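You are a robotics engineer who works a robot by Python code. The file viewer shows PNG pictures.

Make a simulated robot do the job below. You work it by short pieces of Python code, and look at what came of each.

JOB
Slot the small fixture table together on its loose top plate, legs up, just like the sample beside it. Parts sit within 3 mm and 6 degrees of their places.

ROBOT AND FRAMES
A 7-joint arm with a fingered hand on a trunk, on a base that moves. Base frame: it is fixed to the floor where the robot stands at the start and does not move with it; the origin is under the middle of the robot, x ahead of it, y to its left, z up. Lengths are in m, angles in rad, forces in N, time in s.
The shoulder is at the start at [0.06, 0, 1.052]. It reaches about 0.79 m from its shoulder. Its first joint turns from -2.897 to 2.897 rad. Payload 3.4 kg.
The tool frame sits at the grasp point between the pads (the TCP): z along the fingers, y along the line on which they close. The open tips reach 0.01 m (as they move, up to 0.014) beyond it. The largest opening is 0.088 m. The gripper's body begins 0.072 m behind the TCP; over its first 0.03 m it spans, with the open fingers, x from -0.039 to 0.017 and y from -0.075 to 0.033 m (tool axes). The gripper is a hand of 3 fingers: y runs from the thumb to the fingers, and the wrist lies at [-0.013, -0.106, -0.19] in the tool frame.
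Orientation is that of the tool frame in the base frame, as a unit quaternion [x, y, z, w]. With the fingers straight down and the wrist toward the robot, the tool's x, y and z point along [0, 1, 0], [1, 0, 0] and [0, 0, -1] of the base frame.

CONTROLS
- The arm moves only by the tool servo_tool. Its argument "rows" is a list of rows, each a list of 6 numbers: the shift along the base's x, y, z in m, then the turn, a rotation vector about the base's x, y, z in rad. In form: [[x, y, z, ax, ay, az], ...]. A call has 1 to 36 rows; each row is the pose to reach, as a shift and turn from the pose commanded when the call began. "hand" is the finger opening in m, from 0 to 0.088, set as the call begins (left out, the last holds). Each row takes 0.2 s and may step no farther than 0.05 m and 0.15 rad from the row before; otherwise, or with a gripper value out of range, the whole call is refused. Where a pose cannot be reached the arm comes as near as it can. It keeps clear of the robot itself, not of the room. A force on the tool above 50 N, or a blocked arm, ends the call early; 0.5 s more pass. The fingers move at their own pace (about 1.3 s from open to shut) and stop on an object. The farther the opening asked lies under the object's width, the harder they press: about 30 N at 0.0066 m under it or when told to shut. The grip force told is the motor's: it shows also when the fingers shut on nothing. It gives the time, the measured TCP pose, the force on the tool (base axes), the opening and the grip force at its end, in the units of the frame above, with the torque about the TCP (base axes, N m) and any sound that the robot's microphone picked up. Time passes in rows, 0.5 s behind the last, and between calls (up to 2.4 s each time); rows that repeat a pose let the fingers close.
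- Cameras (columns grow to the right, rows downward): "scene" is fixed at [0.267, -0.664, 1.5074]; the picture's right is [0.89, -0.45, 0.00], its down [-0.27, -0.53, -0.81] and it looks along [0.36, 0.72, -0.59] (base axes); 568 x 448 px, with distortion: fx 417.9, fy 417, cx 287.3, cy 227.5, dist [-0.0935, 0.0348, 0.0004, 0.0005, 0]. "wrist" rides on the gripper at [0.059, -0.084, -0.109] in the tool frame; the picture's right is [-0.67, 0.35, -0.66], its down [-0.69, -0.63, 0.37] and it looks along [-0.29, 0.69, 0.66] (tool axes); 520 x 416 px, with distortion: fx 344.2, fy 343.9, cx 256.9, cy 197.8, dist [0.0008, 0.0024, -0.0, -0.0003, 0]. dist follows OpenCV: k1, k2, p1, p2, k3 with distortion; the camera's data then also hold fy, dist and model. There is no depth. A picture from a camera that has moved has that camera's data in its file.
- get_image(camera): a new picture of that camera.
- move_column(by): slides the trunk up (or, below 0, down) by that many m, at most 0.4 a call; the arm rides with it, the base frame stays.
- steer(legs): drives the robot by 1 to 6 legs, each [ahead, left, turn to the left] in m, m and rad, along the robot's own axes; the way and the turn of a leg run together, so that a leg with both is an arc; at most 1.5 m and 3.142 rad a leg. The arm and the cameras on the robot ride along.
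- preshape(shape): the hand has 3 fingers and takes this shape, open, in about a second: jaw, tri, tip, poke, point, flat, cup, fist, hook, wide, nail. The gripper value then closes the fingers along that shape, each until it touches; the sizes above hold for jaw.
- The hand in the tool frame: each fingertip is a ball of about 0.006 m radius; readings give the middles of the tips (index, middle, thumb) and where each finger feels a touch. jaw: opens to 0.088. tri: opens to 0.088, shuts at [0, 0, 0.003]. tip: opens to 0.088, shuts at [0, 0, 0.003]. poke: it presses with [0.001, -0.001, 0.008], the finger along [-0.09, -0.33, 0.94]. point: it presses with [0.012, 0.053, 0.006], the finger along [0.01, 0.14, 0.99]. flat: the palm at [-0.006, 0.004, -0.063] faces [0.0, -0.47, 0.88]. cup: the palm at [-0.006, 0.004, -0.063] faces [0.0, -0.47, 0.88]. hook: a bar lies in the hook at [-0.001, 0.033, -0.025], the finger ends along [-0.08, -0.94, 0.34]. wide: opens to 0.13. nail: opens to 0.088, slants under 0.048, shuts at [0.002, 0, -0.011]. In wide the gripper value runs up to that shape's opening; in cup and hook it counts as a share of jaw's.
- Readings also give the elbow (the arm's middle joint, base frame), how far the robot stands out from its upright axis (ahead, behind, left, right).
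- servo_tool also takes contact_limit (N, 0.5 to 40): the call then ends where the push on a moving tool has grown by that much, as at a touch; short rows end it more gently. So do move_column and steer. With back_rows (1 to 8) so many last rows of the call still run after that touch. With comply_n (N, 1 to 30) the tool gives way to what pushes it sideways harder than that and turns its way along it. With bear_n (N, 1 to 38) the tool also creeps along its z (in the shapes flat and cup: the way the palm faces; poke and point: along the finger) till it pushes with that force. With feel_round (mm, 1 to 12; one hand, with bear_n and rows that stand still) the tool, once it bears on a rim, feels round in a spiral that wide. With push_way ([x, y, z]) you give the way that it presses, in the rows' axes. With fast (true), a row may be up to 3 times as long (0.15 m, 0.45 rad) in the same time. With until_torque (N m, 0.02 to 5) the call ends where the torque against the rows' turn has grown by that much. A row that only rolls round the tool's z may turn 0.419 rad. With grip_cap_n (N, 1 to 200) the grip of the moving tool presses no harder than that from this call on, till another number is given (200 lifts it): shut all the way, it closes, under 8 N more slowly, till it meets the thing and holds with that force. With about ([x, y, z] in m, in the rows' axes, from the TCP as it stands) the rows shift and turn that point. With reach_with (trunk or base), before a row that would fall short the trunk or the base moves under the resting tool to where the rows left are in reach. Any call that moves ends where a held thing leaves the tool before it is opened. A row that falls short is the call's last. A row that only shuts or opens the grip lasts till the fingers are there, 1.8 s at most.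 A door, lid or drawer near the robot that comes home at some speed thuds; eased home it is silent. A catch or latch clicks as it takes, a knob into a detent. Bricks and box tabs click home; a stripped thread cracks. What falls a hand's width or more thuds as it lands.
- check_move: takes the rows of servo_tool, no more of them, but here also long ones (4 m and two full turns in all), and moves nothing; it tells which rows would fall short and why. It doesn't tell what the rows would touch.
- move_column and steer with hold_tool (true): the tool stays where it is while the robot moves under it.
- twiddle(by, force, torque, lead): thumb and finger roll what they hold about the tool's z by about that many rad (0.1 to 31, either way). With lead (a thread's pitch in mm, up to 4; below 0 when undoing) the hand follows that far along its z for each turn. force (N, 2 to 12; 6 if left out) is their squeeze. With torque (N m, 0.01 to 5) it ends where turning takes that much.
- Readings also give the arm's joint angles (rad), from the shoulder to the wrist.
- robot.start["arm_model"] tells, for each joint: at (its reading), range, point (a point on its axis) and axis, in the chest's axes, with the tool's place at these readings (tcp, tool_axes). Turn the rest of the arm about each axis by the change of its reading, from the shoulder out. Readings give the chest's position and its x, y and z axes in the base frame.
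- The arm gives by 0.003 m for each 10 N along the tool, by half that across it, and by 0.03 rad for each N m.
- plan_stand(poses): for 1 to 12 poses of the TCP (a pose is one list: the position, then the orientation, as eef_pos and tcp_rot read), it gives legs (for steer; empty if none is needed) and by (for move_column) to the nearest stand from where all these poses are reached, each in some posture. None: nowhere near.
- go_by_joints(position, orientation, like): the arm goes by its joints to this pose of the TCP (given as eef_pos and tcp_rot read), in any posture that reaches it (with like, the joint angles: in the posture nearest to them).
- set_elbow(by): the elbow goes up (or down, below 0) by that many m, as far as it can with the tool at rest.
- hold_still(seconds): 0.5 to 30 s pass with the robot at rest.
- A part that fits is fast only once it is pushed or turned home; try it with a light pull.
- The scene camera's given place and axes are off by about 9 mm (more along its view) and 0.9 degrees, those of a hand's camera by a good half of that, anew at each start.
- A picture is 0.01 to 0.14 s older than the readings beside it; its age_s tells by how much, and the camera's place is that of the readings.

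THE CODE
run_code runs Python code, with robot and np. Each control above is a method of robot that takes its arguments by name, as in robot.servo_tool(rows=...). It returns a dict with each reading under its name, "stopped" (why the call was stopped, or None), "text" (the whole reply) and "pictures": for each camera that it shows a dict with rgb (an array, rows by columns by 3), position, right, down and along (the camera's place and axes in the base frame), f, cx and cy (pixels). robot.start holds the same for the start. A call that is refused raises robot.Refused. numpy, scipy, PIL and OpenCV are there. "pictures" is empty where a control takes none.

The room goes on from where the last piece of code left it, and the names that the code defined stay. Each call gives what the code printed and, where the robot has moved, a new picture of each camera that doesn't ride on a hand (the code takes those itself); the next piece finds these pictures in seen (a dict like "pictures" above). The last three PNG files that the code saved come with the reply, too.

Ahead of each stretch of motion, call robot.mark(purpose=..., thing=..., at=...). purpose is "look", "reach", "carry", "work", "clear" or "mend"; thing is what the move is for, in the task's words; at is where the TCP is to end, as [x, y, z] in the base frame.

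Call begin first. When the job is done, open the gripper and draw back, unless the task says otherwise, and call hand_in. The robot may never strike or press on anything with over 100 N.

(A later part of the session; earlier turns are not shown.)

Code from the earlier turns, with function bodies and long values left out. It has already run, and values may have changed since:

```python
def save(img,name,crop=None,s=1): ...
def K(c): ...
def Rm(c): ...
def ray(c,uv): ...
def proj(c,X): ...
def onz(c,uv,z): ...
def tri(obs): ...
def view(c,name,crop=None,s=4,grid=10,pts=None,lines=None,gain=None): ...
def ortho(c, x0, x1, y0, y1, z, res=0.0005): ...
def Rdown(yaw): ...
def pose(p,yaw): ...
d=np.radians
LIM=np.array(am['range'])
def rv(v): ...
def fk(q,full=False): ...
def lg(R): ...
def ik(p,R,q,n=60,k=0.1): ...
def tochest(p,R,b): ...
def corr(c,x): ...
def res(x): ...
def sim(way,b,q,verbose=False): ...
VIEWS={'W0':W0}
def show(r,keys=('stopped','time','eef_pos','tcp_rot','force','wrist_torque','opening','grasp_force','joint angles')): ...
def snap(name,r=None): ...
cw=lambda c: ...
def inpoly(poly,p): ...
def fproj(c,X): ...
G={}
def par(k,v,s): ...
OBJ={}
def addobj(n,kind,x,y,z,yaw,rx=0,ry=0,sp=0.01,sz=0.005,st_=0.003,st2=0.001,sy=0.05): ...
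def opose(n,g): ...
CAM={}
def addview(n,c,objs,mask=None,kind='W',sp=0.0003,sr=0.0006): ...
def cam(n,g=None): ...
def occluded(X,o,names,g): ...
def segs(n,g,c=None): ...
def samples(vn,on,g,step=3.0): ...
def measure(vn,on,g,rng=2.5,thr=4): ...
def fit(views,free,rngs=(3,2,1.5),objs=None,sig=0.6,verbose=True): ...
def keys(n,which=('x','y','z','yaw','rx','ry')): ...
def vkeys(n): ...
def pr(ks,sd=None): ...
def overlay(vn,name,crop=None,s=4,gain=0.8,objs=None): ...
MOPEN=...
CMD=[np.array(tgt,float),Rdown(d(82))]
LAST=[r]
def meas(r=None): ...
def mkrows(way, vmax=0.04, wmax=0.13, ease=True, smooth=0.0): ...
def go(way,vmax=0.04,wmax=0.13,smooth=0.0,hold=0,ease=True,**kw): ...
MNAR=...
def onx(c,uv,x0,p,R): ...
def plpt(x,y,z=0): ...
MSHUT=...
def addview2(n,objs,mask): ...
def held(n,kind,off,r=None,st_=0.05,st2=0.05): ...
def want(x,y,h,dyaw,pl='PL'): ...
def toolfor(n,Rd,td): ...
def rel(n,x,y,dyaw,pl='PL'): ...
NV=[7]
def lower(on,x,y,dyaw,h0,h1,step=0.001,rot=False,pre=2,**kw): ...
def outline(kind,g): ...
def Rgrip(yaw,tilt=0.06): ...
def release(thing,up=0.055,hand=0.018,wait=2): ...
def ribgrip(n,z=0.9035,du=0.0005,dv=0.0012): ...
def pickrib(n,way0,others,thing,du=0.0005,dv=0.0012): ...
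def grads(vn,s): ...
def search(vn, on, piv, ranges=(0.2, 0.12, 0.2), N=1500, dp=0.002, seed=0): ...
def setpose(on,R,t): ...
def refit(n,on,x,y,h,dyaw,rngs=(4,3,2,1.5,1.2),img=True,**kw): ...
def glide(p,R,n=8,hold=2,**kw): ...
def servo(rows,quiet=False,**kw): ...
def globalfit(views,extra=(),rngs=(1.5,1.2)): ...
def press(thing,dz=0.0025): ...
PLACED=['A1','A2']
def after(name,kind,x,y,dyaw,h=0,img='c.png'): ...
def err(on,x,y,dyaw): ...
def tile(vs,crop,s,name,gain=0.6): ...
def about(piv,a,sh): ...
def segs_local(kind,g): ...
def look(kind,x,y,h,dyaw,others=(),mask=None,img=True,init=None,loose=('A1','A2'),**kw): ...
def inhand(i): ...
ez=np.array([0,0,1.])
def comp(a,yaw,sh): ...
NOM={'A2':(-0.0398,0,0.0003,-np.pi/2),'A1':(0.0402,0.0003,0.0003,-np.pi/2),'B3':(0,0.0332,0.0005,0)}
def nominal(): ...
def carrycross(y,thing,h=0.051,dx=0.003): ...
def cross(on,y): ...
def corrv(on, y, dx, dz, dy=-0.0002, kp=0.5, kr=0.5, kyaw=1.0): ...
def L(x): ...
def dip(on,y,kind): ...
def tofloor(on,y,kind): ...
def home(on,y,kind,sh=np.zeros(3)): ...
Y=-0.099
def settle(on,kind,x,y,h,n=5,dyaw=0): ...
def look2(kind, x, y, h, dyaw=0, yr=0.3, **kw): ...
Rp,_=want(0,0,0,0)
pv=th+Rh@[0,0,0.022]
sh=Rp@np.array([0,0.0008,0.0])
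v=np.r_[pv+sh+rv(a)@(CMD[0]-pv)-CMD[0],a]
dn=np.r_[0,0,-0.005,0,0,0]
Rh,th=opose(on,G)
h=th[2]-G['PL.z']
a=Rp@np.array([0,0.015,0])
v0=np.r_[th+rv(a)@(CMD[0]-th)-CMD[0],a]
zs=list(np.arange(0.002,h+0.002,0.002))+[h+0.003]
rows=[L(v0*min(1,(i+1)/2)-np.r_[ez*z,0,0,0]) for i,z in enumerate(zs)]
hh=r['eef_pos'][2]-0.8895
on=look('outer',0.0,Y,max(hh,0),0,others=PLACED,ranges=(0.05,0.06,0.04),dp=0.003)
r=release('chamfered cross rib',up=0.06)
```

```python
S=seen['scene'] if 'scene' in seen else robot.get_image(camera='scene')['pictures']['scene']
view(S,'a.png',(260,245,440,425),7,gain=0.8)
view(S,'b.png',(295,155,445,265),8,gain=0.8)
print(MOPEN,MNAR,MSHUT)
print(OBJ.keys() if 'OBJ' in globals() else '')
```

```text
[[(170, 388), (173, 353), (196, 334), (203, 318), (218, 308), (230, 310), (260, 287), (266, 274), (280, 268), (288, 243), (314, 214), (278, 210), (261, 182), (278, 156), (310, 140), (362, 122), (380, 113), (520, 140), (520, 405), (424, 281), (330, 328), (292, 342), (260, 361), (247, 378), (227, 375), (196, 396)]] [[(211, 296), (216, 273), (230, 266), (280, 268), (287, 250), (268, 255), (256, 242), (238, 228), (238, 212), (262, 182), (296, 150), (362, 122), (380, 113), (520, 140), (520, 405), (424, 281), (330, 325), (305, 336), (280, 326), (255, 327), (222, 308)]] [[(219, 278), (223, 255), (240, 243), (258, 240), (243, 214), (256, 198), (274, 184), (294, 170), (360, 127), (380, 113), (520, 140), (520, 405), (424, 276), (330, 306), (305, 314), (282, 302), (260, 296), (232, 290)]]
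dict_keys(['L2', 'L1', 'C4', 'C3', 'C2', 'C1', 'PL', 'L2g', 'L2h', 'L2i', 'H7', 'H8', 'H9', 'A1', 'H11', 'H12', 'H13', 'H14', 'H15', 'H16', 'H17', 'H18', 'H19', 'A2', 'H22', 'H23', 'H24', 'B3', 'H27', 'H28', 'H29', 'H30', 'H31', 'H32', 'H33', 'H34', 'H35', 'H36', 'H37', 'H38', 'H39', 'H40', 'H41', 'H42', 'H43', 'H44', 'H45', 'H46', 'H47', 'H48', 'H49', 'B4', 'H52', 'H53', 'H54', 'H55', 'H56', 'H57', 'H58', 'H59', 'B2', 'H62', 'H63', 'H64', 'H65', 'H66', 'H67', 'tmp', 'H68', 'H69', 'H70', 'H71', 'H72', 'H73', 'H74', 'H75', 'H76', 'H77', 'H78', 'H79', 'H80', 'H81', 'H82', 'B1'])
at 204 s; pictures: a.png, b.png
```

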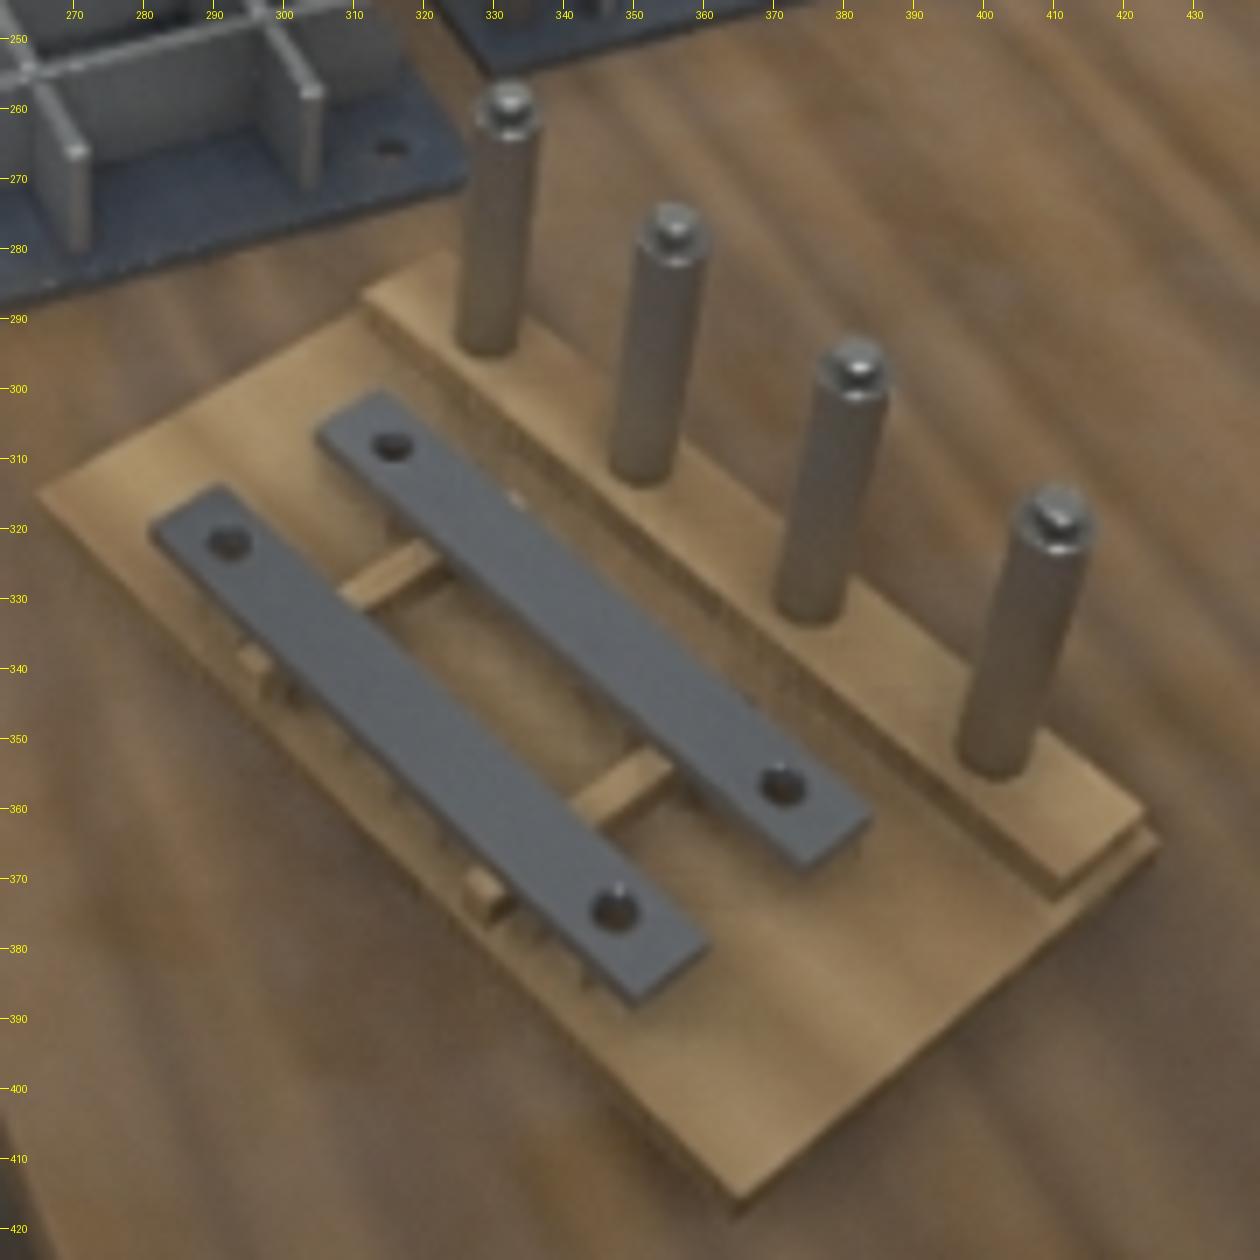

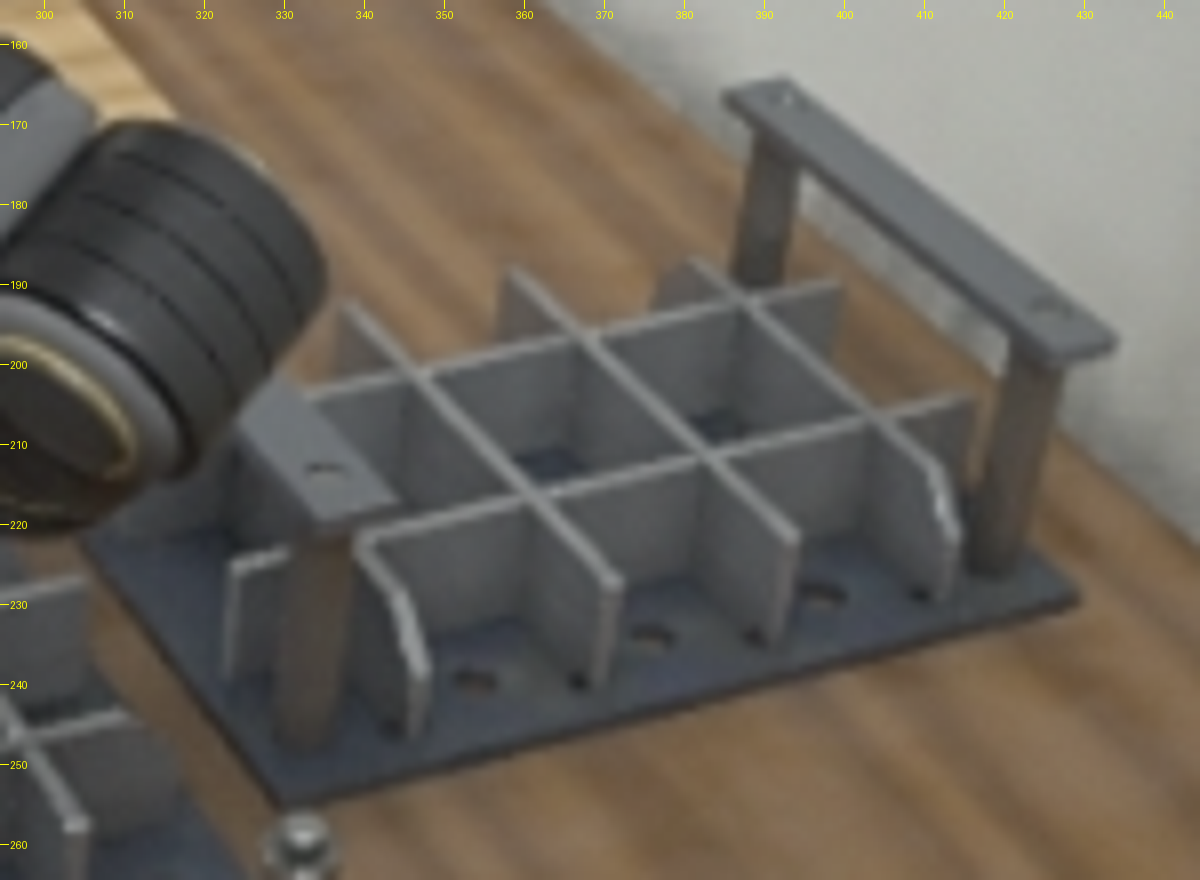

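```python
LEGMODE={'top':True,'bot':False}
par('lr',0.010,0.003);par('lh',0.095,0.01);par('sr',0.005,0.002);par('sh',0.005,0.003);par('sb',0.005,0.003)
par('BL',0.2,0.01);par('BW',0.03,0.005);par('bhr',0.006,0.002);par('BT',0.006,0.001)
def leg_segs(g,o):
    A=[];B=[];D=np.hypot(o[0],o[1]);a0=np.arctan2(o[1],o[0])
    def sil(r_,z0,z1,n=1):
        b=np.arccos(min(0.999,r_/D))
        for s in(-1,1):
            x,y=r_*np.cos(a0+s*b),r_*np.sin(a0+s*b);zz=np.linspace(z0,z1,n+1)
            for i in range(n):A.append((x,y,zz[i]));B.append((x,y,zz[i+1]))
    def arc(r_,z,h,n):
        th=a0+np.linspace(-h,h,n+1);r_=r_/np.cos(h/n);c=np.c_[r_*np.cos(th),r_*np.sin(th),np.full(n+1,z)];A.extend(c[:-1]);B.extend(c[1:])
    sil(g['lr'],0.001,g['lh']-0.001,6);arc(g['lr'],0,1.35,6)
    if LEGMODE['top']:
        arc(g['lr'],g['lh'],2.3,10)
        if LEGMODE.get('spig'):arc(g['sr'],g['lh']+g['sh'],np.pi,10)
    return np.array(A,float),np.array(B,float)
addview('S1',S,[],None,'S')
cS=cam('S1')
for px in[(332.6,247.5),(419,224.5)]:print(onz(cS,px,0.8587) if True else 0)
for px in[(335,213),(425,192.5),(392.5,166.5)]:print(onz(cS,px,0.96))
view(VIEWS['W83'],'a.png',(290,270,520,416),5,gain=0.7)
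```

```text
[[0.74869244 0.01026357 0.8587    ]]
[[ 1.01115973 -0.01091789  0.8587    ]]
[[0.74844511 0.013256   0.96      ]]
[[ 1.0068522  -0.00984298  0.96      ]]
[[1.02262167 0.140221   0.96      ]]
at 204 s; pictures: a.png
```

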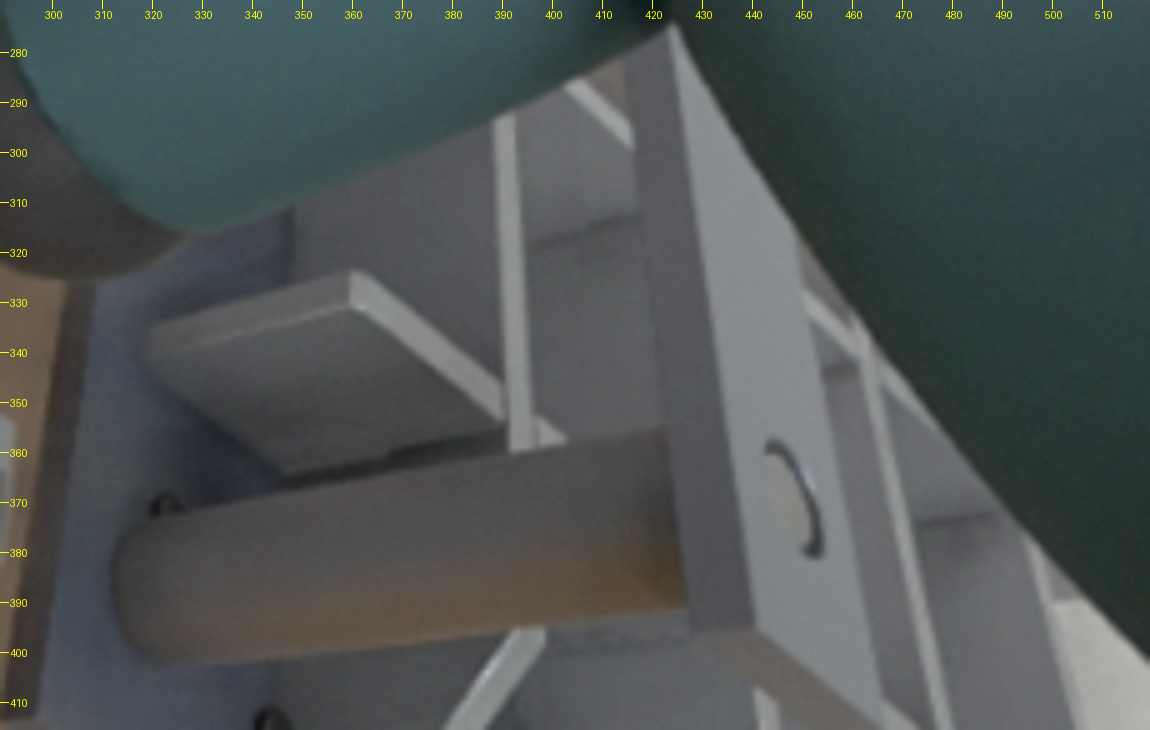

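```python
addobj('SL1','leg',0.7485,0.0125,0.8587,0,sp=0.004,sz=0.0003,st_=0.001,st2=0.001,sy=1e-4)
addobj('SL2','leg',1.008,-0.011,0.8587,0,sp=0.004,sz=0.0003,st_=0.001,st2=0.001,sy=1e-4)
addobj('SB1','bar',0.7555,0.0875,0.96,np.pi/2-0.095,sp=0.004,sz=0.003,st_=0.001,st2=0.001,sy=0.02)
addobj('SB2','bar',1.0147,0.065,0.96,np.pi/2-0.095,sp=0.004,sz=0.003,st_=0.001,st2=0.001,sy=0.02)
keep={v:list(CAM[v]['objs']) for v in('W80','W82','W83')}
for v in keep:CAM[v]['objs']=['SL1','SB1']
CAM['S1']['objs']=['SL1','SL2','SB2']
LEGMODE['top']=False
sd=fit(['W80','W82','W83','S1'],keys('SL1','xy')+keys('SL2','xy')+keys('SB1',('x','y','z','yaw'))+keys('SB2',('x','y','z','yaw'))+['lr','BL','BW','bhr'],rngs=(5,4,3,2,1.5))
pr(keys('SL1','xy')+keys('SL2','xy')+keys('SB1',('x','y','z','yaw'))+keys('SB2',('x','y','z','yaw'))+['lr','BL','BW','bhr'])
overlay('W83','a.png',(290,270,520,416),5,gain=0.7);overlay('S1','b.png',(295,155,445,265),8)
```

```text
W80/SL1:67,0.26 W82/SL1:64,0.14 W83/SL1:68,0.21 W83/SB1:57,0.14 S1/SL1:9,0.19 S1/SL2:15,0.20 S1/SB2:54,0.49
SL1.x=750.23, SL1.y=14.93, SL2.x=1007.71, SL2.y=-11.42, SB1.x=753.77, SB1.y=85.94, SB1.z=960.37, SB1.yaw=1484.64, SB2.x=1009.72, SB2.y=68.01, SB2.z=957.89, SB2.yaw=1473.68, lr=10.05, BL=201.87, BW=37.31, bhr=4.91
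at 204 s; pictures: a.png, b.png
```

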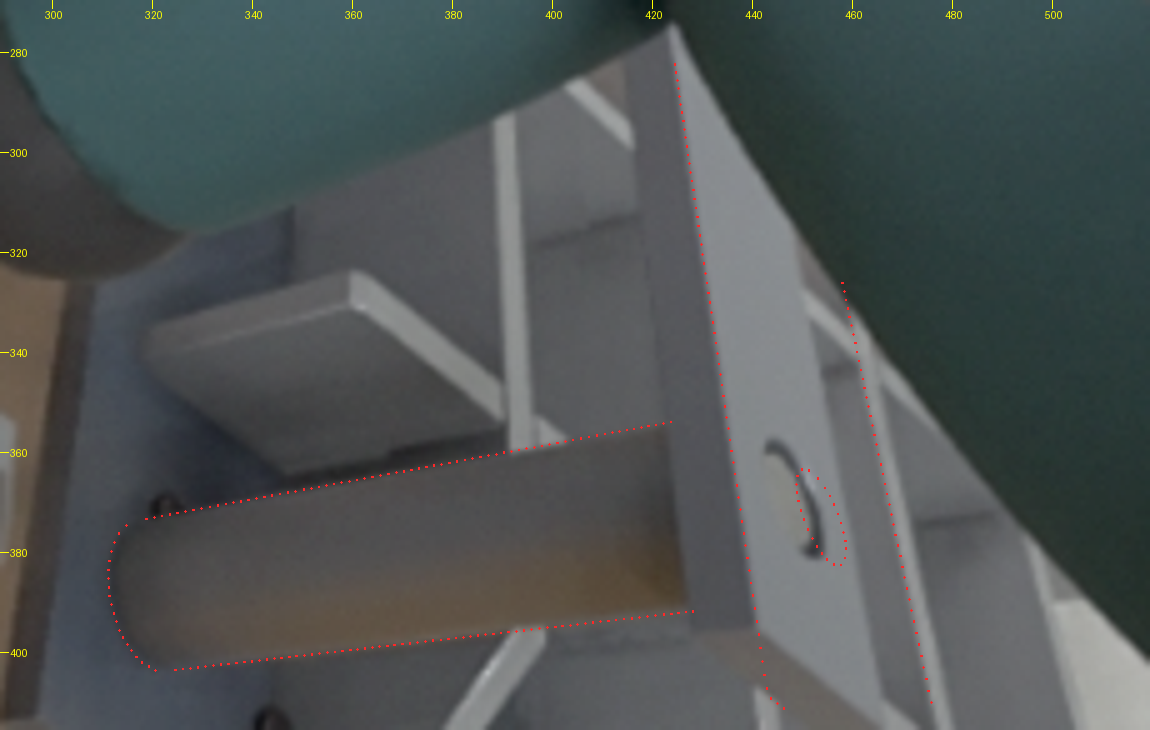

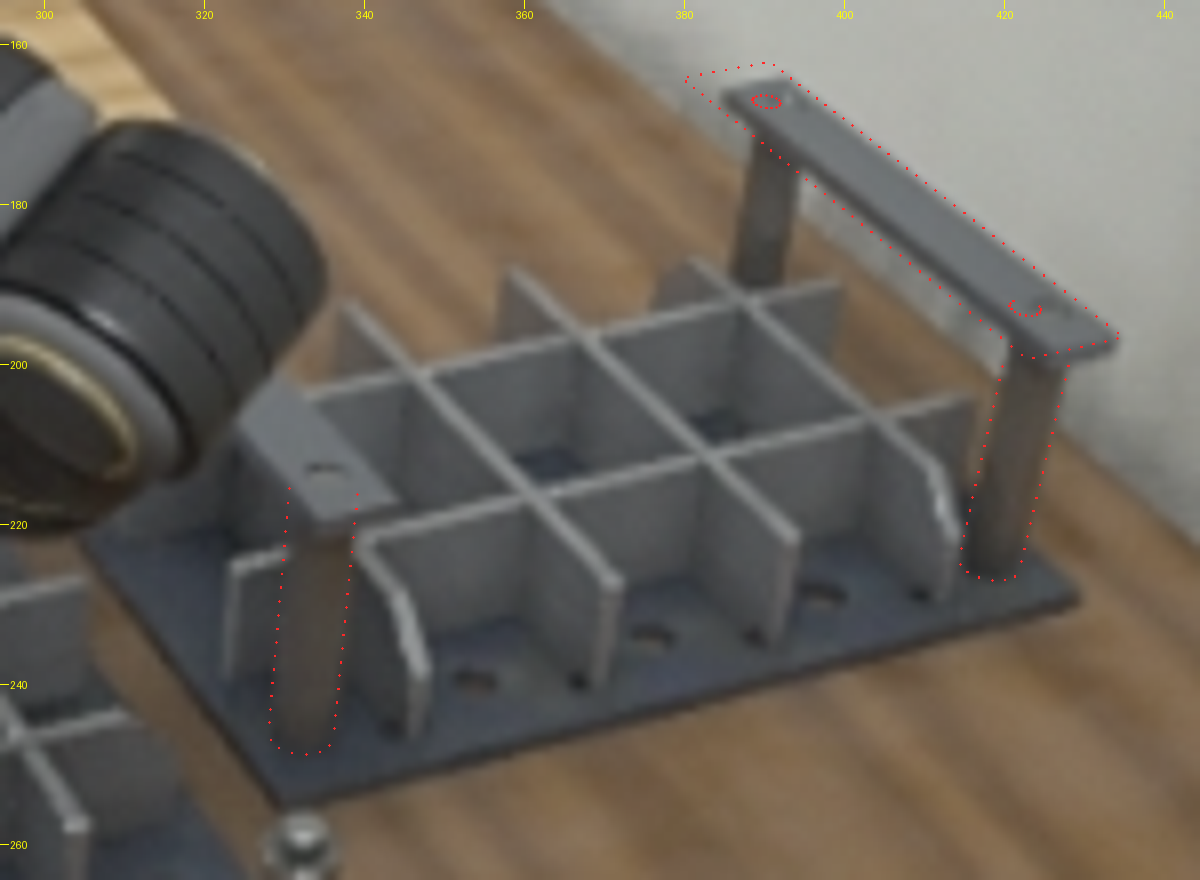

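```python
c=cam('W83')
for z in(0.956,0.958,0.96,0.962):print(z,onz(c,(448,369.5),z)[0],onz(c,(440.5,395.5),z)[0])
for v in keep:CAM[v]['objs']=keep[v]
for z in(0.87,0.875,0.88,0.885,0.89):
    a,b=onz(cS,[(292.3,322.2),(347.4,375)],z);c_,d_=onz(cS,[(315.6,308.4),(371.3,357)],z);print(z,np.linalg.norm(a-b),np.linalg.norm(c_-d_))
z=0.88
for n,px in(('F1',[(292.3,322.2),(347.4,375)]),('F2',[(315.6,308.4),(371.3,357)])):
    a,b=onz(cS,px,z);m=(a+b)/2;addobj(n,'bar',*m,np.arctan2(*(a-b)[[1,0]]),sp=0.01,sz=0.01,st_=0.001,st2=0.001)
par('BL',0.185,0.01);par('BW',0.028,0.005);par('bhr',0.006,0.002)
for n,px in zip(('G1','G2','G3','G4'),[(329,292.5),(351,310.5),(375,330.5),(401.5,351.7)]):
    addobj(n,'leg',*onz(cS,px,0.875)[0],0,sp=0.02,sz=0.01,st_=0.002,st2=0.002,sy=1e-4)
CAM['S1']['objs']=['F1','F2','G1','G2','G3','G4'];LEGMODE['top']=True
par('lh',0.094,0.002)
fr=sum([keys(n,('x','y','z','yaw')) for n in('F1','F2')],[])+['BL','BW','bhr']+sum([keys(n,'xy') for n in('G1','G2','G3','G4')],[])+['lh']
sd=fit(['S1'],fr,rngs=(3,2,1.5,1.2));pr(fr)
overlay('S1','a.png',(260,245,440,425),7)
```

```text
0.956 [0.7508875  0.01506291 0.956     ] [ 0.73558955 -0.00376437  0.956     ]
0.958 [0.74633924 0.01312983 0.958     ] [ 0.73136433 -0.00529989  0.958     ]
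0.96 [0.74179098 0.01119675 0.96      ] [ 0.72713911 -0.0068354   0.96      ]
0.962 [0.73724272 0.00926366 0.962     ] [ 0.72291389 -0.00837092  0.962     ]
0.87 0.1543943879823122 0.15378773886959163
0.875 0.15317566550456577 0.15257380501738682
0.88 0.1519569430268193 0.151359871165182
0.885 0.15073822054907293 0.15014593731297735
0.89 0.1495194980713265 0.14893200346077248
S1/F1:103,0.08 S1/F2:100,0.09 S1/G1:23,0.16 S1/G2:23,0.20 S1/G3:24,0.27 S1/G4:29,0.16
F1.x=549.74, F1.y=-252.57, F1.z=885.57, F1.yaw=1762.96, F2.x=608.51, F2.y=-241.13, F2.z=885.33, F2.yaw=1764.40, BL=189.51, BW=26.23, bhr=5.72, G1.x=648.06, G1.y=-132.73, G2.x=660.61, G2.y=-196.94, G3.x=672.76, G3.y=-260.84, G4.x=685.31, G4.y=-324.94, lh=98.03
at 204 s; pictures: a.png
```

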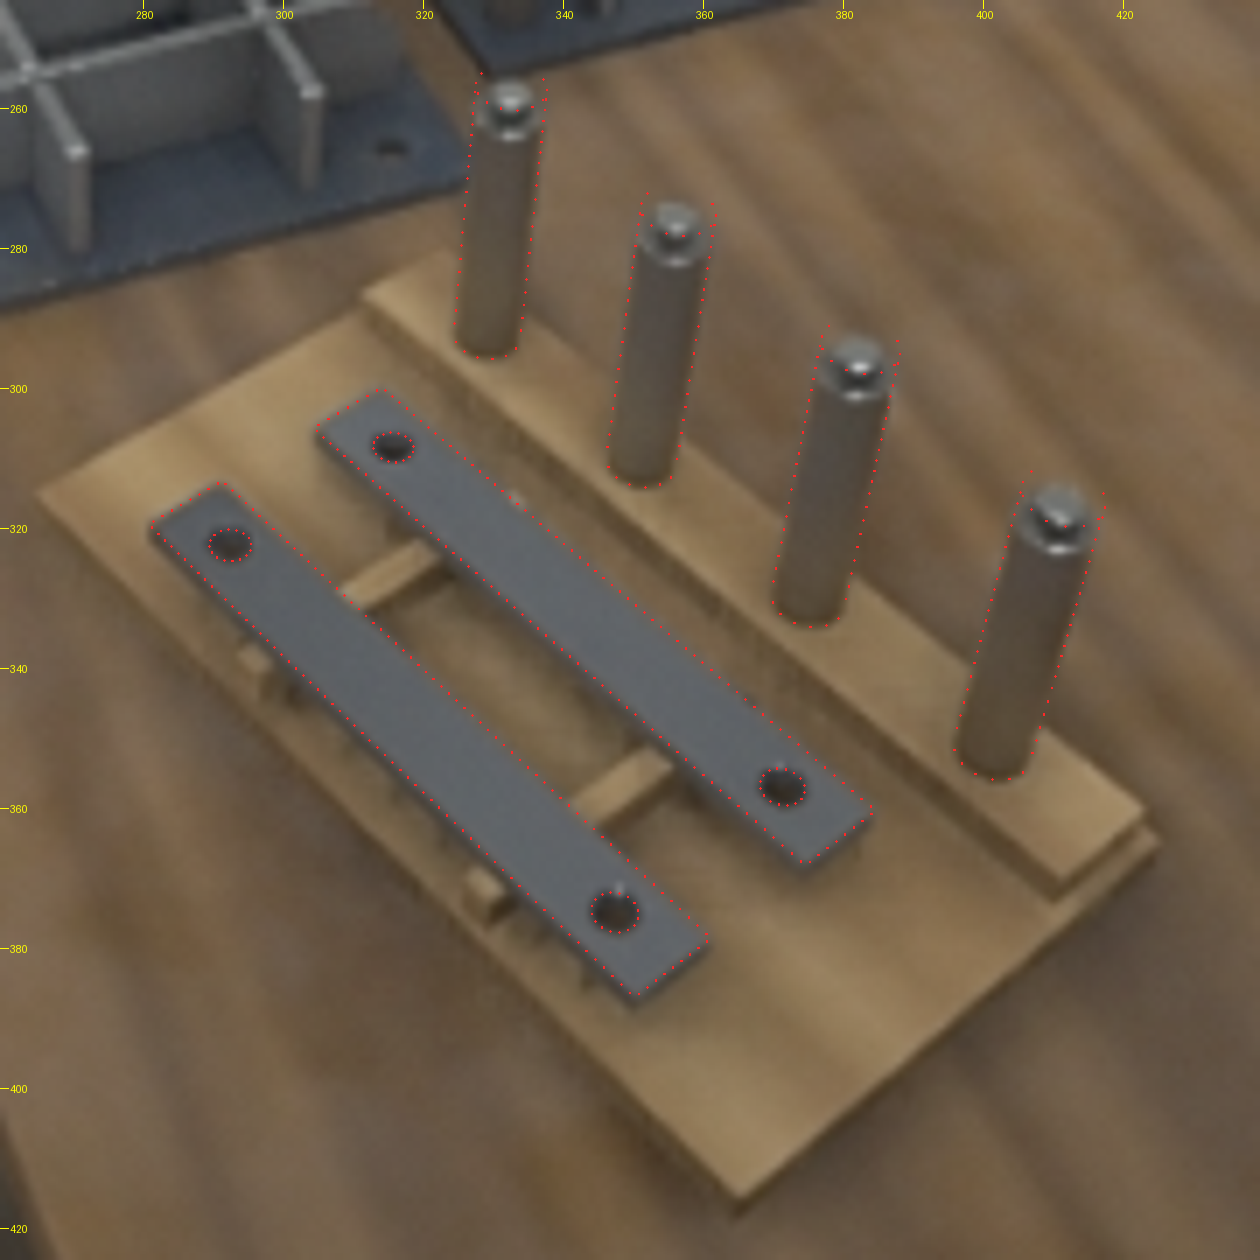

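```python
c=cam('W83');p0=onz(c,(440.5,395.5),0.9563)[0]
for t in(0.006,0.007,0.008):print(t,fproj(c,np.array([p0-[0,0,t]])))
par('lh',0.09,0.0005)
for n,px in zip(('G1','G2','G3','G4'),[(329,292.5),(351,310.5),(375,330.5),(401.5,351.7)]):
    addobj(n,'leg',*onz(cS,px,0.876)[0],0,sp=0.02,sz=0.01,st_=0.002,st2=0.002,sy=1e-4)
fr=sum([keys(n,'xyz') for n in('G1','G2','G3','G4')],[])
sd=fit(['S1'],fr,rngs=(1.5,1.2,1.2));pr(fr);print({k:round(v*1e3,1) for k,v in sd.items()})
overlay('S1','a.png',(310,245,430,365),10)
```

```text
0.006 [[429.64287623 396.6174722 ]]
0.007 [[427.87476412 396.79968189]]
0.008 [[426.11816884 396.9807655 ]]
S1/F1:103,0.07 S1/F2:100,0.09 S1/G1:23,0.07 S1/G2:26,0.21 S1/G3:24,0.21 S1/G4:25,0.19
G1.x=647.09, G1.y=-133.95, G1.z=875.98, G2.x=659.81, G2.y=-197.76, G2.z=875.62, G3.x=673.70, G3.y=-260.09, G3.z=872.29, G4.x=686.46, G4.y=-323.88, G4.z=871.70
{'G1.x': np.float64(4.7), 'G1.y': np.float64(6.5), 'G1.z': np.float64(7.5), 'G2.x': np.float64(4.9), 'G2.y': np.float64(5.8), 'G2.z': np.float64(7.7), 'G3.x': np.float64(5.0), 'G3.y': np.float64(5.0), 'G3.z': np.float64(7.4), 'G4.x': np.float64(5.2), 'G4.y': np.float64(4.1), 'G4.z': np.float64(7.4)}
at 204 s; pictures: a.png
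```

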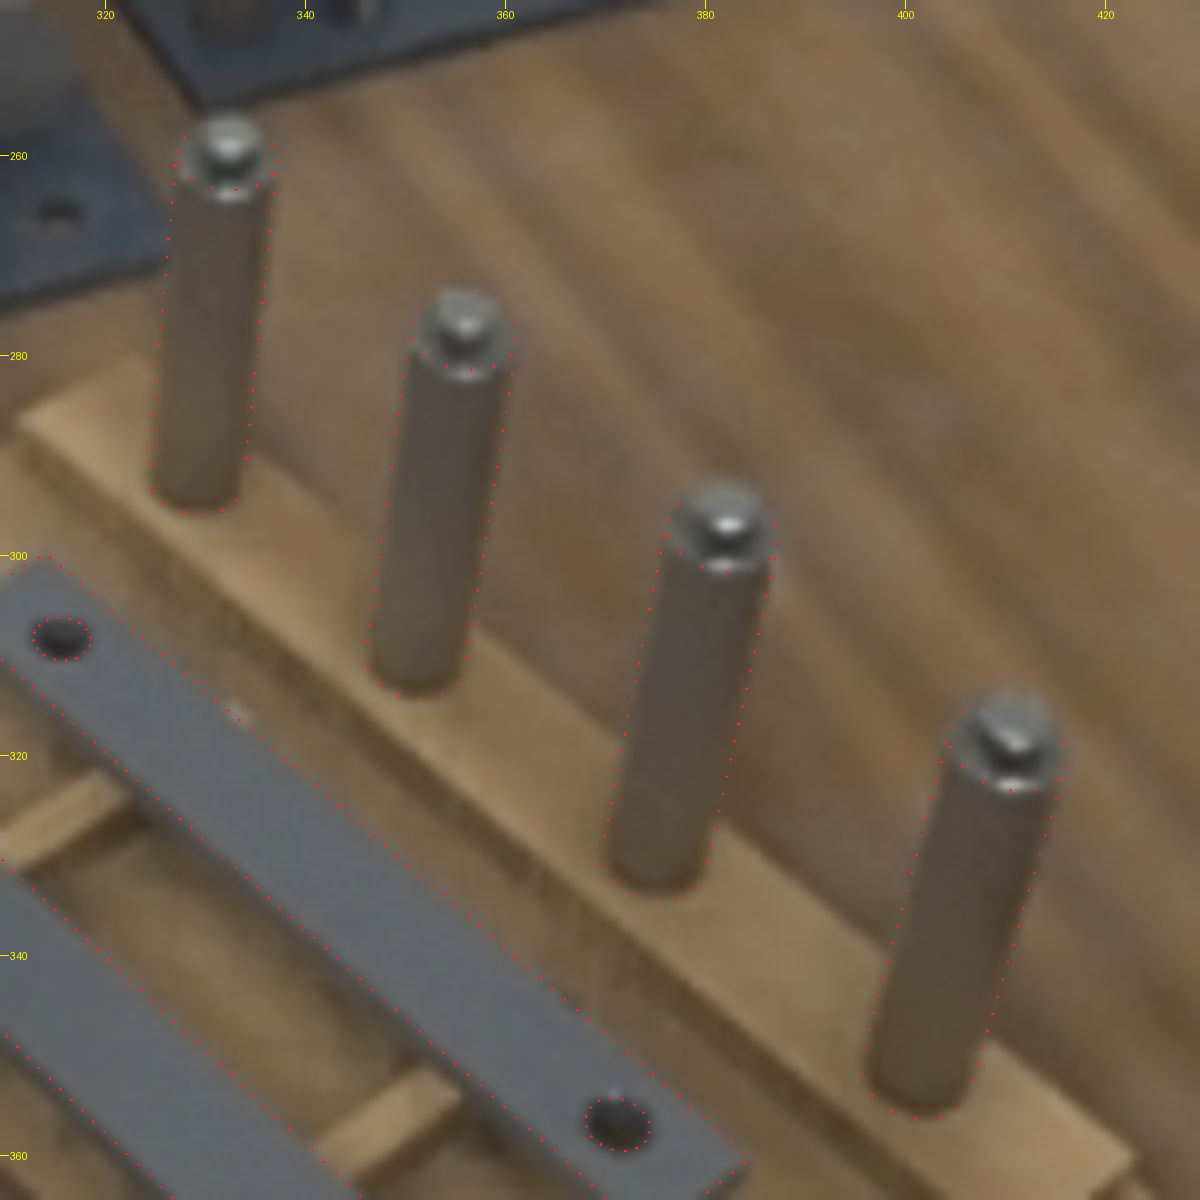

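```python
G['BT']=0.007
r=LAST[0];q0=np.array(r['joint angles']);print(q0,r['fingertips'],r['chest position'],r['robot x, y, heading'],r["joints allow a turn about the tool's z of"],r['stands out'])
print(LIM.T)
HOLE={k:plpt(x*0.075,y*0.13,0) for k,(x,y) in dict(fl=(1,1),nl=(-1,1),fr=(1,-1),nr=(-1,-1)).items()};print(HOLE)
def seq(yg,yp):
    w=[('st',CMD[0],81)]
    for g,h,a,b in zip(('G1','G2','G3','G4'),('fl','nl','fr','nr'),yg,yp):
        p=opose(g,G)[1]
        w+=[(g+'up',p+[0,0,0.15],a),(g,p+[0,0,0.077],a),(g+'u',p+[0,0,0.13],a),(h+'up',HOLE[h]+[0,0,0.14],b),(h,HOLE[h]+[0,0,0.077],b),(h+'u',HOLE[h]+[0,0,0.14],b)]
    for f,y in(('F2',0.13),('F1',-0.13)):
        p=opose(f,G)[1]
        w+=[(f+'up',p+[0,0,0.12],11),(f,p-[0,0,0.003],11),(f+'u',p+[0,0,0.12],11),('bar up',plpt(0,y,0.14),85),('bar',plpt(0,y,0.095),85),('bar u',plpt(0,y,0.14),85)]
    return w
for b in[(0.233,0.305,-0.087,1.052),(0.21,0.15,-0.087,1.052),(0.19,0.05,-0.087,1.052)]:
    print(b)
    for o in sim(seq((11,11,11,11),(11,11,11,11)),b,q0):
        if not o[0].endswith(('u','up')):print('  ',o)
```

```text
[ 0.709  0.846 -0.229  1.096  0.628  1.82  -2.435] [[0.0046, 0.0157, 0.0029], [-0.0092, 0.0147, 0.0027], [-0.0003, -0.015, 0.0017]] [0.2317, 0.3042, 1.0522] [0.2359, 0.3025, -0.087] [2.094, -0.524] [0.457, 0.247, 0.255, 0.446]
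[[-2.86234 -1.46608 -2.56563  0.03491 -2.86234 -2.00713 -3.00197]
 [ 2.86234  2.05949  2.56563  2.56563  2.86234  2.00713  3.00197]]
{'fl': array([0.70025696, 0.22876729, 0.85872883]), 'nl': array([0.55088579, 0.24248789, 0.8587401 ]), 'fr': array([ 0.67647459, -0.03014271,  0.85862994]), 'nr': array([ 0.52710342, -0.01642212,  0.85864121])}
(0.233, 0.305, -0.087, 1.052)
   ('G1', array([ 0.9 ,  0.87, -0.17,  0.98,  0.81,  1.21, -1.54]), np.float64(0.0), np.float64(0.72))
   ('fl', array([ 0.32,  0.13,  0.09,  2.17,  0.85,  0.39, -1.24]), np.float64(0.0), np.float64(0.4))
   ('G2', array([ 1.01,  1.39, -0.2 ,  0.04,  0.81,  1.5 , -1.28]), np.float64(0.0295), np.float64(0.01))
   ('nl', array([ 1.3 ,  2.06, -0.16,  0.03,  0.6 ,  2.01,  1.45]), np.float64(1.0044), np.float64(0.0))
   ('G3', array([ 2.86,  2.06, -1.32,  0.03, -1.31,  2.01, -3.  ]), np.float64(1.3419), np.float64(0.0))
   ('fr', array([ 2.86,  0.62, -1.06,  0.03, -1.05,  1.2 , -3.  ]), np.float64(1.3603), np.float64(0.0))
   ('G4', array([ 2.86,  2.06, -0.82,  0.03, -0.77,  2.01, -3.  ]), np.float64(1.4331), np.float64(0.0))
   ('nr', array([ 2.86,  1.71, -2.19,  0.03, -2.13,  1.81, -3.  ]), np.float64(1.1344), np.float64(0.0))
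   ('F2', array([ 2.86,  0.86, -2.18,  0.03, -2.11,  1.23, -3.  ]), np.float64(1.2713), np.float64(0.0))
   ('bar', array([ 2.86,  1.45, -2.31,  0.03, -2.21,  1.87, -3.  ]), np.float64(1.1004), np.float64(0.0))
   ('F1', array([ 2.86,  2.06, -1.39,  0.03, -1.23,  2.01, -3.  ]), np.float64(1.2587), np.float64(0.0))
   ('bar', array([ 2.86,  2.06, -0.92,  0.03, -0.72,  2.01, -3.  ]), np.float64(1.053), np.float64(0.0))
(0.21, 0.15, -0.087, 1.052)
   ('G1', array([ 0.52,  0.41, -0.28,  1.73,  0.92,  0.88, -1.61]), np.float64(0.0), np.float64(0.84))
   ('fl', array([-0.13,  0.16,  0.13,  2.12, -0.  ,  0.21, -0.03]), np.float64(0.0), np.float64(0.44))
   ('G2', array([ 0.65,  0.62, -0.25,  1.41,  0.89,  1.01, -1.57]), np.float64(0.0), np.float64(0.93))
   ('nl', array([ 0.19, -0.48,  0.59,  2.57,  0.67,  0.27, -0.45]), np.float64(0.0681), np.float64(0.0))
   ('G3', array([ 0.72,  0.9 , -0.31,  0.97,  0.92,  1.17, -1.49]), np.float64(0.0), np.float64(0.76))
   ('fr', array([ 0.31,  0.28, -0.22,  1.97,  0.95,  0.63, -1.51]), np.float64(0.0), np.float64(0.6))
   ('G4', array([ 0.89,  1.35, -0.33,  0.15,  0.93,  1.42, -1.24]), np.float64(0.027), np.float64(0.11))
   ('nr', array([ 0.42, -0.15, -0.37,  2.47,  0.88,  0.68, -1.75]), np.float64(0.0), np.float64(0.1))
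   ('F2', array([ 0.72,  0.79, -0.36,  1.41,  1.06,  1.04, -1.84]), np.float64(0.0), np.float64(0.81))
   ('bar', array([ 0.05,  0.21,  0.11,  1.99,  0.74,  1.04, -1.94]), np.float64(0.0), np.float64(0.57))
   ('F1', array([ 0.84,  0.73, -0.34,  1.51,  1.03,  1.07, -1.95]), np.float64(0.0), np.float64(0.78))
   ('bar', array([ 0.64,  0.46,  0.05,  1.64,  0.5 ,  1.45, -2.32]), np.float64(0.0), np.float64(0.55))
(0.19, 0.05, -0.087, 1.052)
   ('G1', array([ 0.33,  0.23, -0.22,  1.98,  0.89,  0.66, -1.46]), np.float64(0.0), np.float64(0.59))
   ('fl', array([-0.47,  0.32,  0.04,  1.91, -0.49,  0.31,  0.64]), np.float64(0.0), np.float64(0.65))
   ('G2', array([ 0.52,  0.4 , -0.14,  1.74,  0.85,  0.77, -1.48]), np.float64(0.0), np.float64(0.82))
   ('nl', array([ 0.6 , -0.38,  1.29,  2.42,  0.27,  0.25,  0.27]), np.float64(0.0), np.float64(0.15))
   ('G3', array([ 0.5 ,  0.61, -0.3 ,  1.45,  0.93,  0.94, -1.51]), np.float64(0.0), np.float64(1.0))
   ('fr', array([ 0.07,  0.19, -0.17,  2.09,  0.89,  0.43, -1.25]), np.float64(0.0), np.float64(0.48))
   ('G4', array([ 0.6 ,  0.85, -0.34,  1.05,  0.94,  1.1 , -1.45]), np.float64(0.0), np.float64(0.83))
   ('nr', array([ 0.11, -0.37, -0.27,  2.57,  0.76,  0.42, -1.3 ]), np.float64(0.0504), np.float64(0.0))
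   ('F2', array([ 0.47,  0.55, -0.4 ,  1.81,  1.16,  0.85, -1.89]), np.float64(0.0), np.float64(0.76))
   ('bar', array([-0.25,  0.31,  0.07,  1.86,  0.77,  0.91, -1.73]), np.float64(0.0), np.float64(0.71))
   ('F1', array([ 0.54,  0.49, -0.47,  1.93,  1.16,  0.91, -2.03]), np.float64(0.0), np.float64(0.64))
   ('bar', array([ 0.22,  0.34, -0.16,  1.83,  0.67,  1.33, -2.24]), np.float64(0.0), np.float64(0.68))
at 204 s; pictures: none, as the robot has not moved
```

```python
T={g:opose(g,G)[1]+[0,0,0.077] for g in('G1','G2','G3','G4')};T.update({h:HOLE[h]+[0,0,0.077] for h in HOLE})
qs=np.array([0.5,0.5,-0.2,1.6,0.8,1.0,-1.6])
def qual(p,y,b):
    out=[]
    for dz in(0,0.07):
        q,e,m=ik(*tochest(p+[0,0,dz],Rdown(d(y)),b),qs,n=40,k=0.15);out.append(min(m,abs(q[5])-0.15,q[3]-0.3) if e<1e-3 else -1)
    return min(out)
for s_ in(0.15,0.2,0.25):
  for back in(0,0.02):
    b=(0.233-0.087*s_-back,0.305-0.996*s_,-0.087,1.052);print('s',s_,back)
    for k in T:
        ys=(-30,-10,11,30,50,70,85)
        print('  ',k,[round(qual(T[k],y,b),2) for y in ys])
    print('   bars',[round(qual(opose(f,G)[1],11,b),2) for f in('F1','F2')],[round(qual(plpt(0,y,0.095),85,b),2) for y in(0.13,-0.13)])
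```

```text
s 0.15 0
   G1 [np.float64(0.22), np.float64(0.45), np.float64(0.73), np.float64(0.74), np.float64(0.5), np.float64(0.26), np.float64(0.07)]
   G2 [np.float64(0.35), np.float64(0.58), np.float64(0.85), np.float64(0.59), np.float64(0.29), -1, -1]
   G3 [np.float64(0.49), np.float64(0.73), np.float64(0.51), -1, -1, -1, -1]
   G4 [np.float64(0.51), -1, -1, -1, -1, -1, -1]
   fl [np.float64(0.46), np.float64(0.19), np.float64(0.05), np.float64(0.22), np.float64(0.48), np.float64(0.73), np.float64(0.79)]
   nl [-1, -1, -1, -1, -1, np.float64(0.1), np.float64(0.2)]
   fr [np.float64(0.06), np.float64(0.2), np.float64(0.48), np.float64(0.72), np.float64(0.74), np.float64(0.52), np.float64(0.36)]
   nr [-1, -1, np.float64(0.09), np.float64(0.23), np.float64(0.37), np.float64(0.51), np.float64(0.43)]
   bars [np.float64(0.83), np.float64(0.86)] [np.float64(0.53), np.float64(0.38)]
s 0.15 0.02
   G1 [np.float64(0.23), np.float64(0.45), np.float64(0.73), np.float64(0.74), np.float64(0.49), np.float64(0.23), -1]
   G2 [np.float64(0.36), np.float64(0.59), np.float64(0.85), np.float64(0.58), -1, -1, -1]
   G3 [np.float64(0.51), np.float64(0.74), np.float64(0.35), -1, -1, -1, -1]
   G4 [np.float64(0.34), -1, -1, -1, -1, -1, -1]
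   fl [np.float64(0.38), np.float64(0.15), np.float64(0.08), np.float64(0.24), np.float64(0.5), np.float64(0.75), np.float64(0.77)]
   nl [np.float64(0.05), -1, -1, -1, np.float64(0.04), np.float64(0.17), np.float64(0.28)]
   fr [np.float64(0.09), np.float64(0.21), np.float64(0.48), np.float64(0.73), np.float64(0.74), np.float64(0.5), np.float64(0.34)]
   nr [-1, np.float64(0.02), np.float64(0.14), np.float64(0.27), np.float64(0.43), np.float64(0.54), np.float64(0.43)]
   bars [np.float64(0.84), np.float64(0.86)] [np.float64(0.62), np.float64(0.37)]
s 0.2 0
   G1 [np.float64(0.14), np.float64(0.34), np.float64(0.63), np.float64(0.82), np.float64(0.6), np.float64(0.38), np.float64(0.23)]
   G2 [np.float64(0.25), np.float64(0.47), np.float64(0.76), np.float64(0.71), np.float64(0.46), np.float64(0.18), -1]
   G3 [np.float64(0.38), np.float64(0.61), np.float64(0.82), np.float64(0.55), -1, -1, -1]
   G4 [np.float64(0.54), np.float64(0.65), np.float64(0.14), -1, -1, -1, -1]
   fl [np.float64(0.56), np.float64(0.27), np.float64(0.07), np.float64(0.15), np.float64(0.4), np.float64(0.65), np.float64(0.84)]
   nl [np.float64(0.13), np.float64(0.01), -1, -1, np.float64(0.01), np.float64(0.12), np.float64(0.23)]
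   fr [np.float64(0.07), np.float64(0.11), np.float64(0.37), np.float64(0.6), np.float64(0.78), np.float64(0.61), np.float64(0.46)]
   nr [-1, -1, -1, np.float64(0.09), np.float64(0.23), np.float64(0.37), np.float64(0.46)]
   bars [np.float64(0.81), np.float64(0.75)] [np.float64(0.55), np.float64(0.45)]
s 0.2 0.02
   G1 [np.float64(0.15), np.float64(0.34), np.float64(0.62), np.float64(0.84), np.float64(0.6), np.float64(0.37), np.float64(0.19)]
   G2 [np.float64(0.27), np.float64(0.48), np.float64(0.75), np.float64(0.71), np.float64(0.44), np.float64(0.01), -1]
   G3 [np.float64(0.4), np.float64(0.61), np.float64(0.76), np.float64(0.39), -1, -1, -1]
   G4 [np.float64(0.56), np.float64(0.53), -1, -1, -1, -1, -1]
   fl [np.float64(0.48), np.float64(0.22), np.float64(0.09), np.float64(0.18), np.float64(0.42), np.float64(0.68), np.float64(0.83)]
   nl [np.float64(0.19), np.float64(0.07), np.float64(0.01), np.float64(0.01), np.float64(0.08), np.float64(0.2), np.float64(0.31)]
   fr [np.float64(0.08), np.float64(0.12), np.float64(0.37), np.float64(0.63), np.float64(0.83), np.float64(0.6), np.float64(0.44)]
   nr [-1, -1, np.float64(0.02), np.float64(0.14), np.float64(0.29), np.float64(0.43), np.float64(0.5)]
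   bars [np.float64(0.79), np.float64(0.74)] [np.float64(0.64), np.float64(0.45)]
s 0.25 0
   G1 [np.float64(0.1), np.float64(0.24), np.float64(0.52), np.float64(0.67), np.float64(0.7), np.float64(0.48), np.float64(0.33)]
   G2 [np.float64(0.17), np.float64(0.37), np.float64(0.65), np.float64(0.82), np.float64(0.57), np.float64(0.34), np.float64(0.16)]
   G3 [np.float64(0.28), np.float64(0.5), np.float64(0.78), np.float64(0.68), np.float64(0.41), -1, -1]
   G4 [np.float64(0.43), np.float64(0.65), np.float64(0.68), np.float64(0.23), -1, -1, -1]
   fl [np.float64(0.66), np.float64(0.36), np.float64(0.11), np.float64(0.12), np.float64(0.33), np.float64(0.59), np.float64(0.78)]
   nl [np.float64(0.29), np.float64(0.16), np.float64(0.07), np.float64(0.04), np.float64(0.09), np.float64(0.19), np.float64(0.29)]
   fr [np.float64(0.13), np.float64(0.05), np.float64(0.27), np.float64(0.52), np.float64(0.68), np.float64(0.7), np.float64(0.54)]
   nr [-1, -1, -1, -1, np.float64(0.11), np.float64(0.25), np.float64(0.35)]
   bars [np.float64(0.61), np.float64(0.64)] [np.float64(0.61), np.float64(0.53)]
s 0.25 0.02
   G1 [np.float64(0.11), np.float64(0.24), np.float64(0.52), np.float64(0.75), np.float64(0.7), np.float64(0.47), np.float64(0.31)]
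   G2 [np.float64(0.19), np.float64(0.37), np.float64(0.65), np.float64(0.81), np.float64(0.56), np.float64(0.31), np.float64(0.09)]
   G3 [np.float64(0.3), np.float64(0.5), np.float64(0.78), np.float64(0.67), np.float64(0.37), -1, -1]
   G4 [np.float64(0.45), np.float64(0.66), np.float64(0.56), -1, -1, -1, -1]
   fl [np.float64(0.58), np.float64(0.31), np.float64(0.13), np.float64(0.15), np.float64(0.36), np.float64(0.62), np.float64(0.82)]
   nl [np.float64(0.34), np.float64(0.21), np.float64(0.13), np.float64(0.05), np.float64(0.16), np.float64(0.26), np.float64(0.37)]
   fr [np.float64(0.11), np.float64(0.07), np.float64(0.28), np.float64(0.53), np.float64(0.76), np.float64(0.69), np.float64(0.52)]
   nr [-1, -1, -1, np.float64(0.03), np.float64(0.17), np.float64(0.32), np.float64(0.42)]
   bars [np.float64(0.66), np.float64(0.63)] [np.float64(0.7), np.float64(0.53)]
at 204 s; pictures: none, as the robot has not moved
```

```python
LOFF=np.array([-0.0023,0.0009,0.0027])   # leg axis point between the tips, tool frame
def leggrip(n,yaw,h=0.076):
    R=Rgrip(d(yaw),0.04);return opose(n,G)[1]+[0,0,h]-R@LOFF,R
par('G1.z',0.874,0.005)
fit(['S1'],keys('G1','xy'),rngs=(1.5,1.2),verbose=False)
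p,R=leggrip('G1',20);print(p)
way=[(CMD[0]+[0.008,-0.03,0.045],rv(0.2*lg(R@CMD[1].T))@CMD[1]),(p+[0,0,0.047],R)]
rows=mkrows(way,0.035,0.12,True,0.03);print(len(rows),robot.check_move(rows=rows)['text'][:300])
robot.mark(purpose='reach',thing='leg',at=list(map(float,p)))
r=servo(rows+[rows[-1]],hand=0.042)
print(r['joint angles'])
v='W%d'%NV[0];NV[0]+=1;snap(v,r);addview2(v,['G1','G2','G3','G4'],None);overlay(v,'a.png',(0,0,520,416),2.5)
```

```text
[ 0.64632388 -0.13076404  0.95266185]
11 every row is in reach
fingertips at the last pose, as now bent (base frame): [[0.659, -0.121, 0.997], [0.663, -0.134, 0.997], [0.632, -0.136, 0.997]]
stop:  | t 207.1 pos [0.6467, -0.1292, 1.0007] err mm [0.4 1.6 1. ] mrad [ 0.9 -4.3 -0.9] F [-0.3, 0.3, -0.2] T [0.03, 0.01, 0.03] open 0.0411 grip 0.1
[0.883, 0.944, -0.3, 0.74, 0.935, 1.47, -1.587]
at 207 s; pictures: scene, a.png
```

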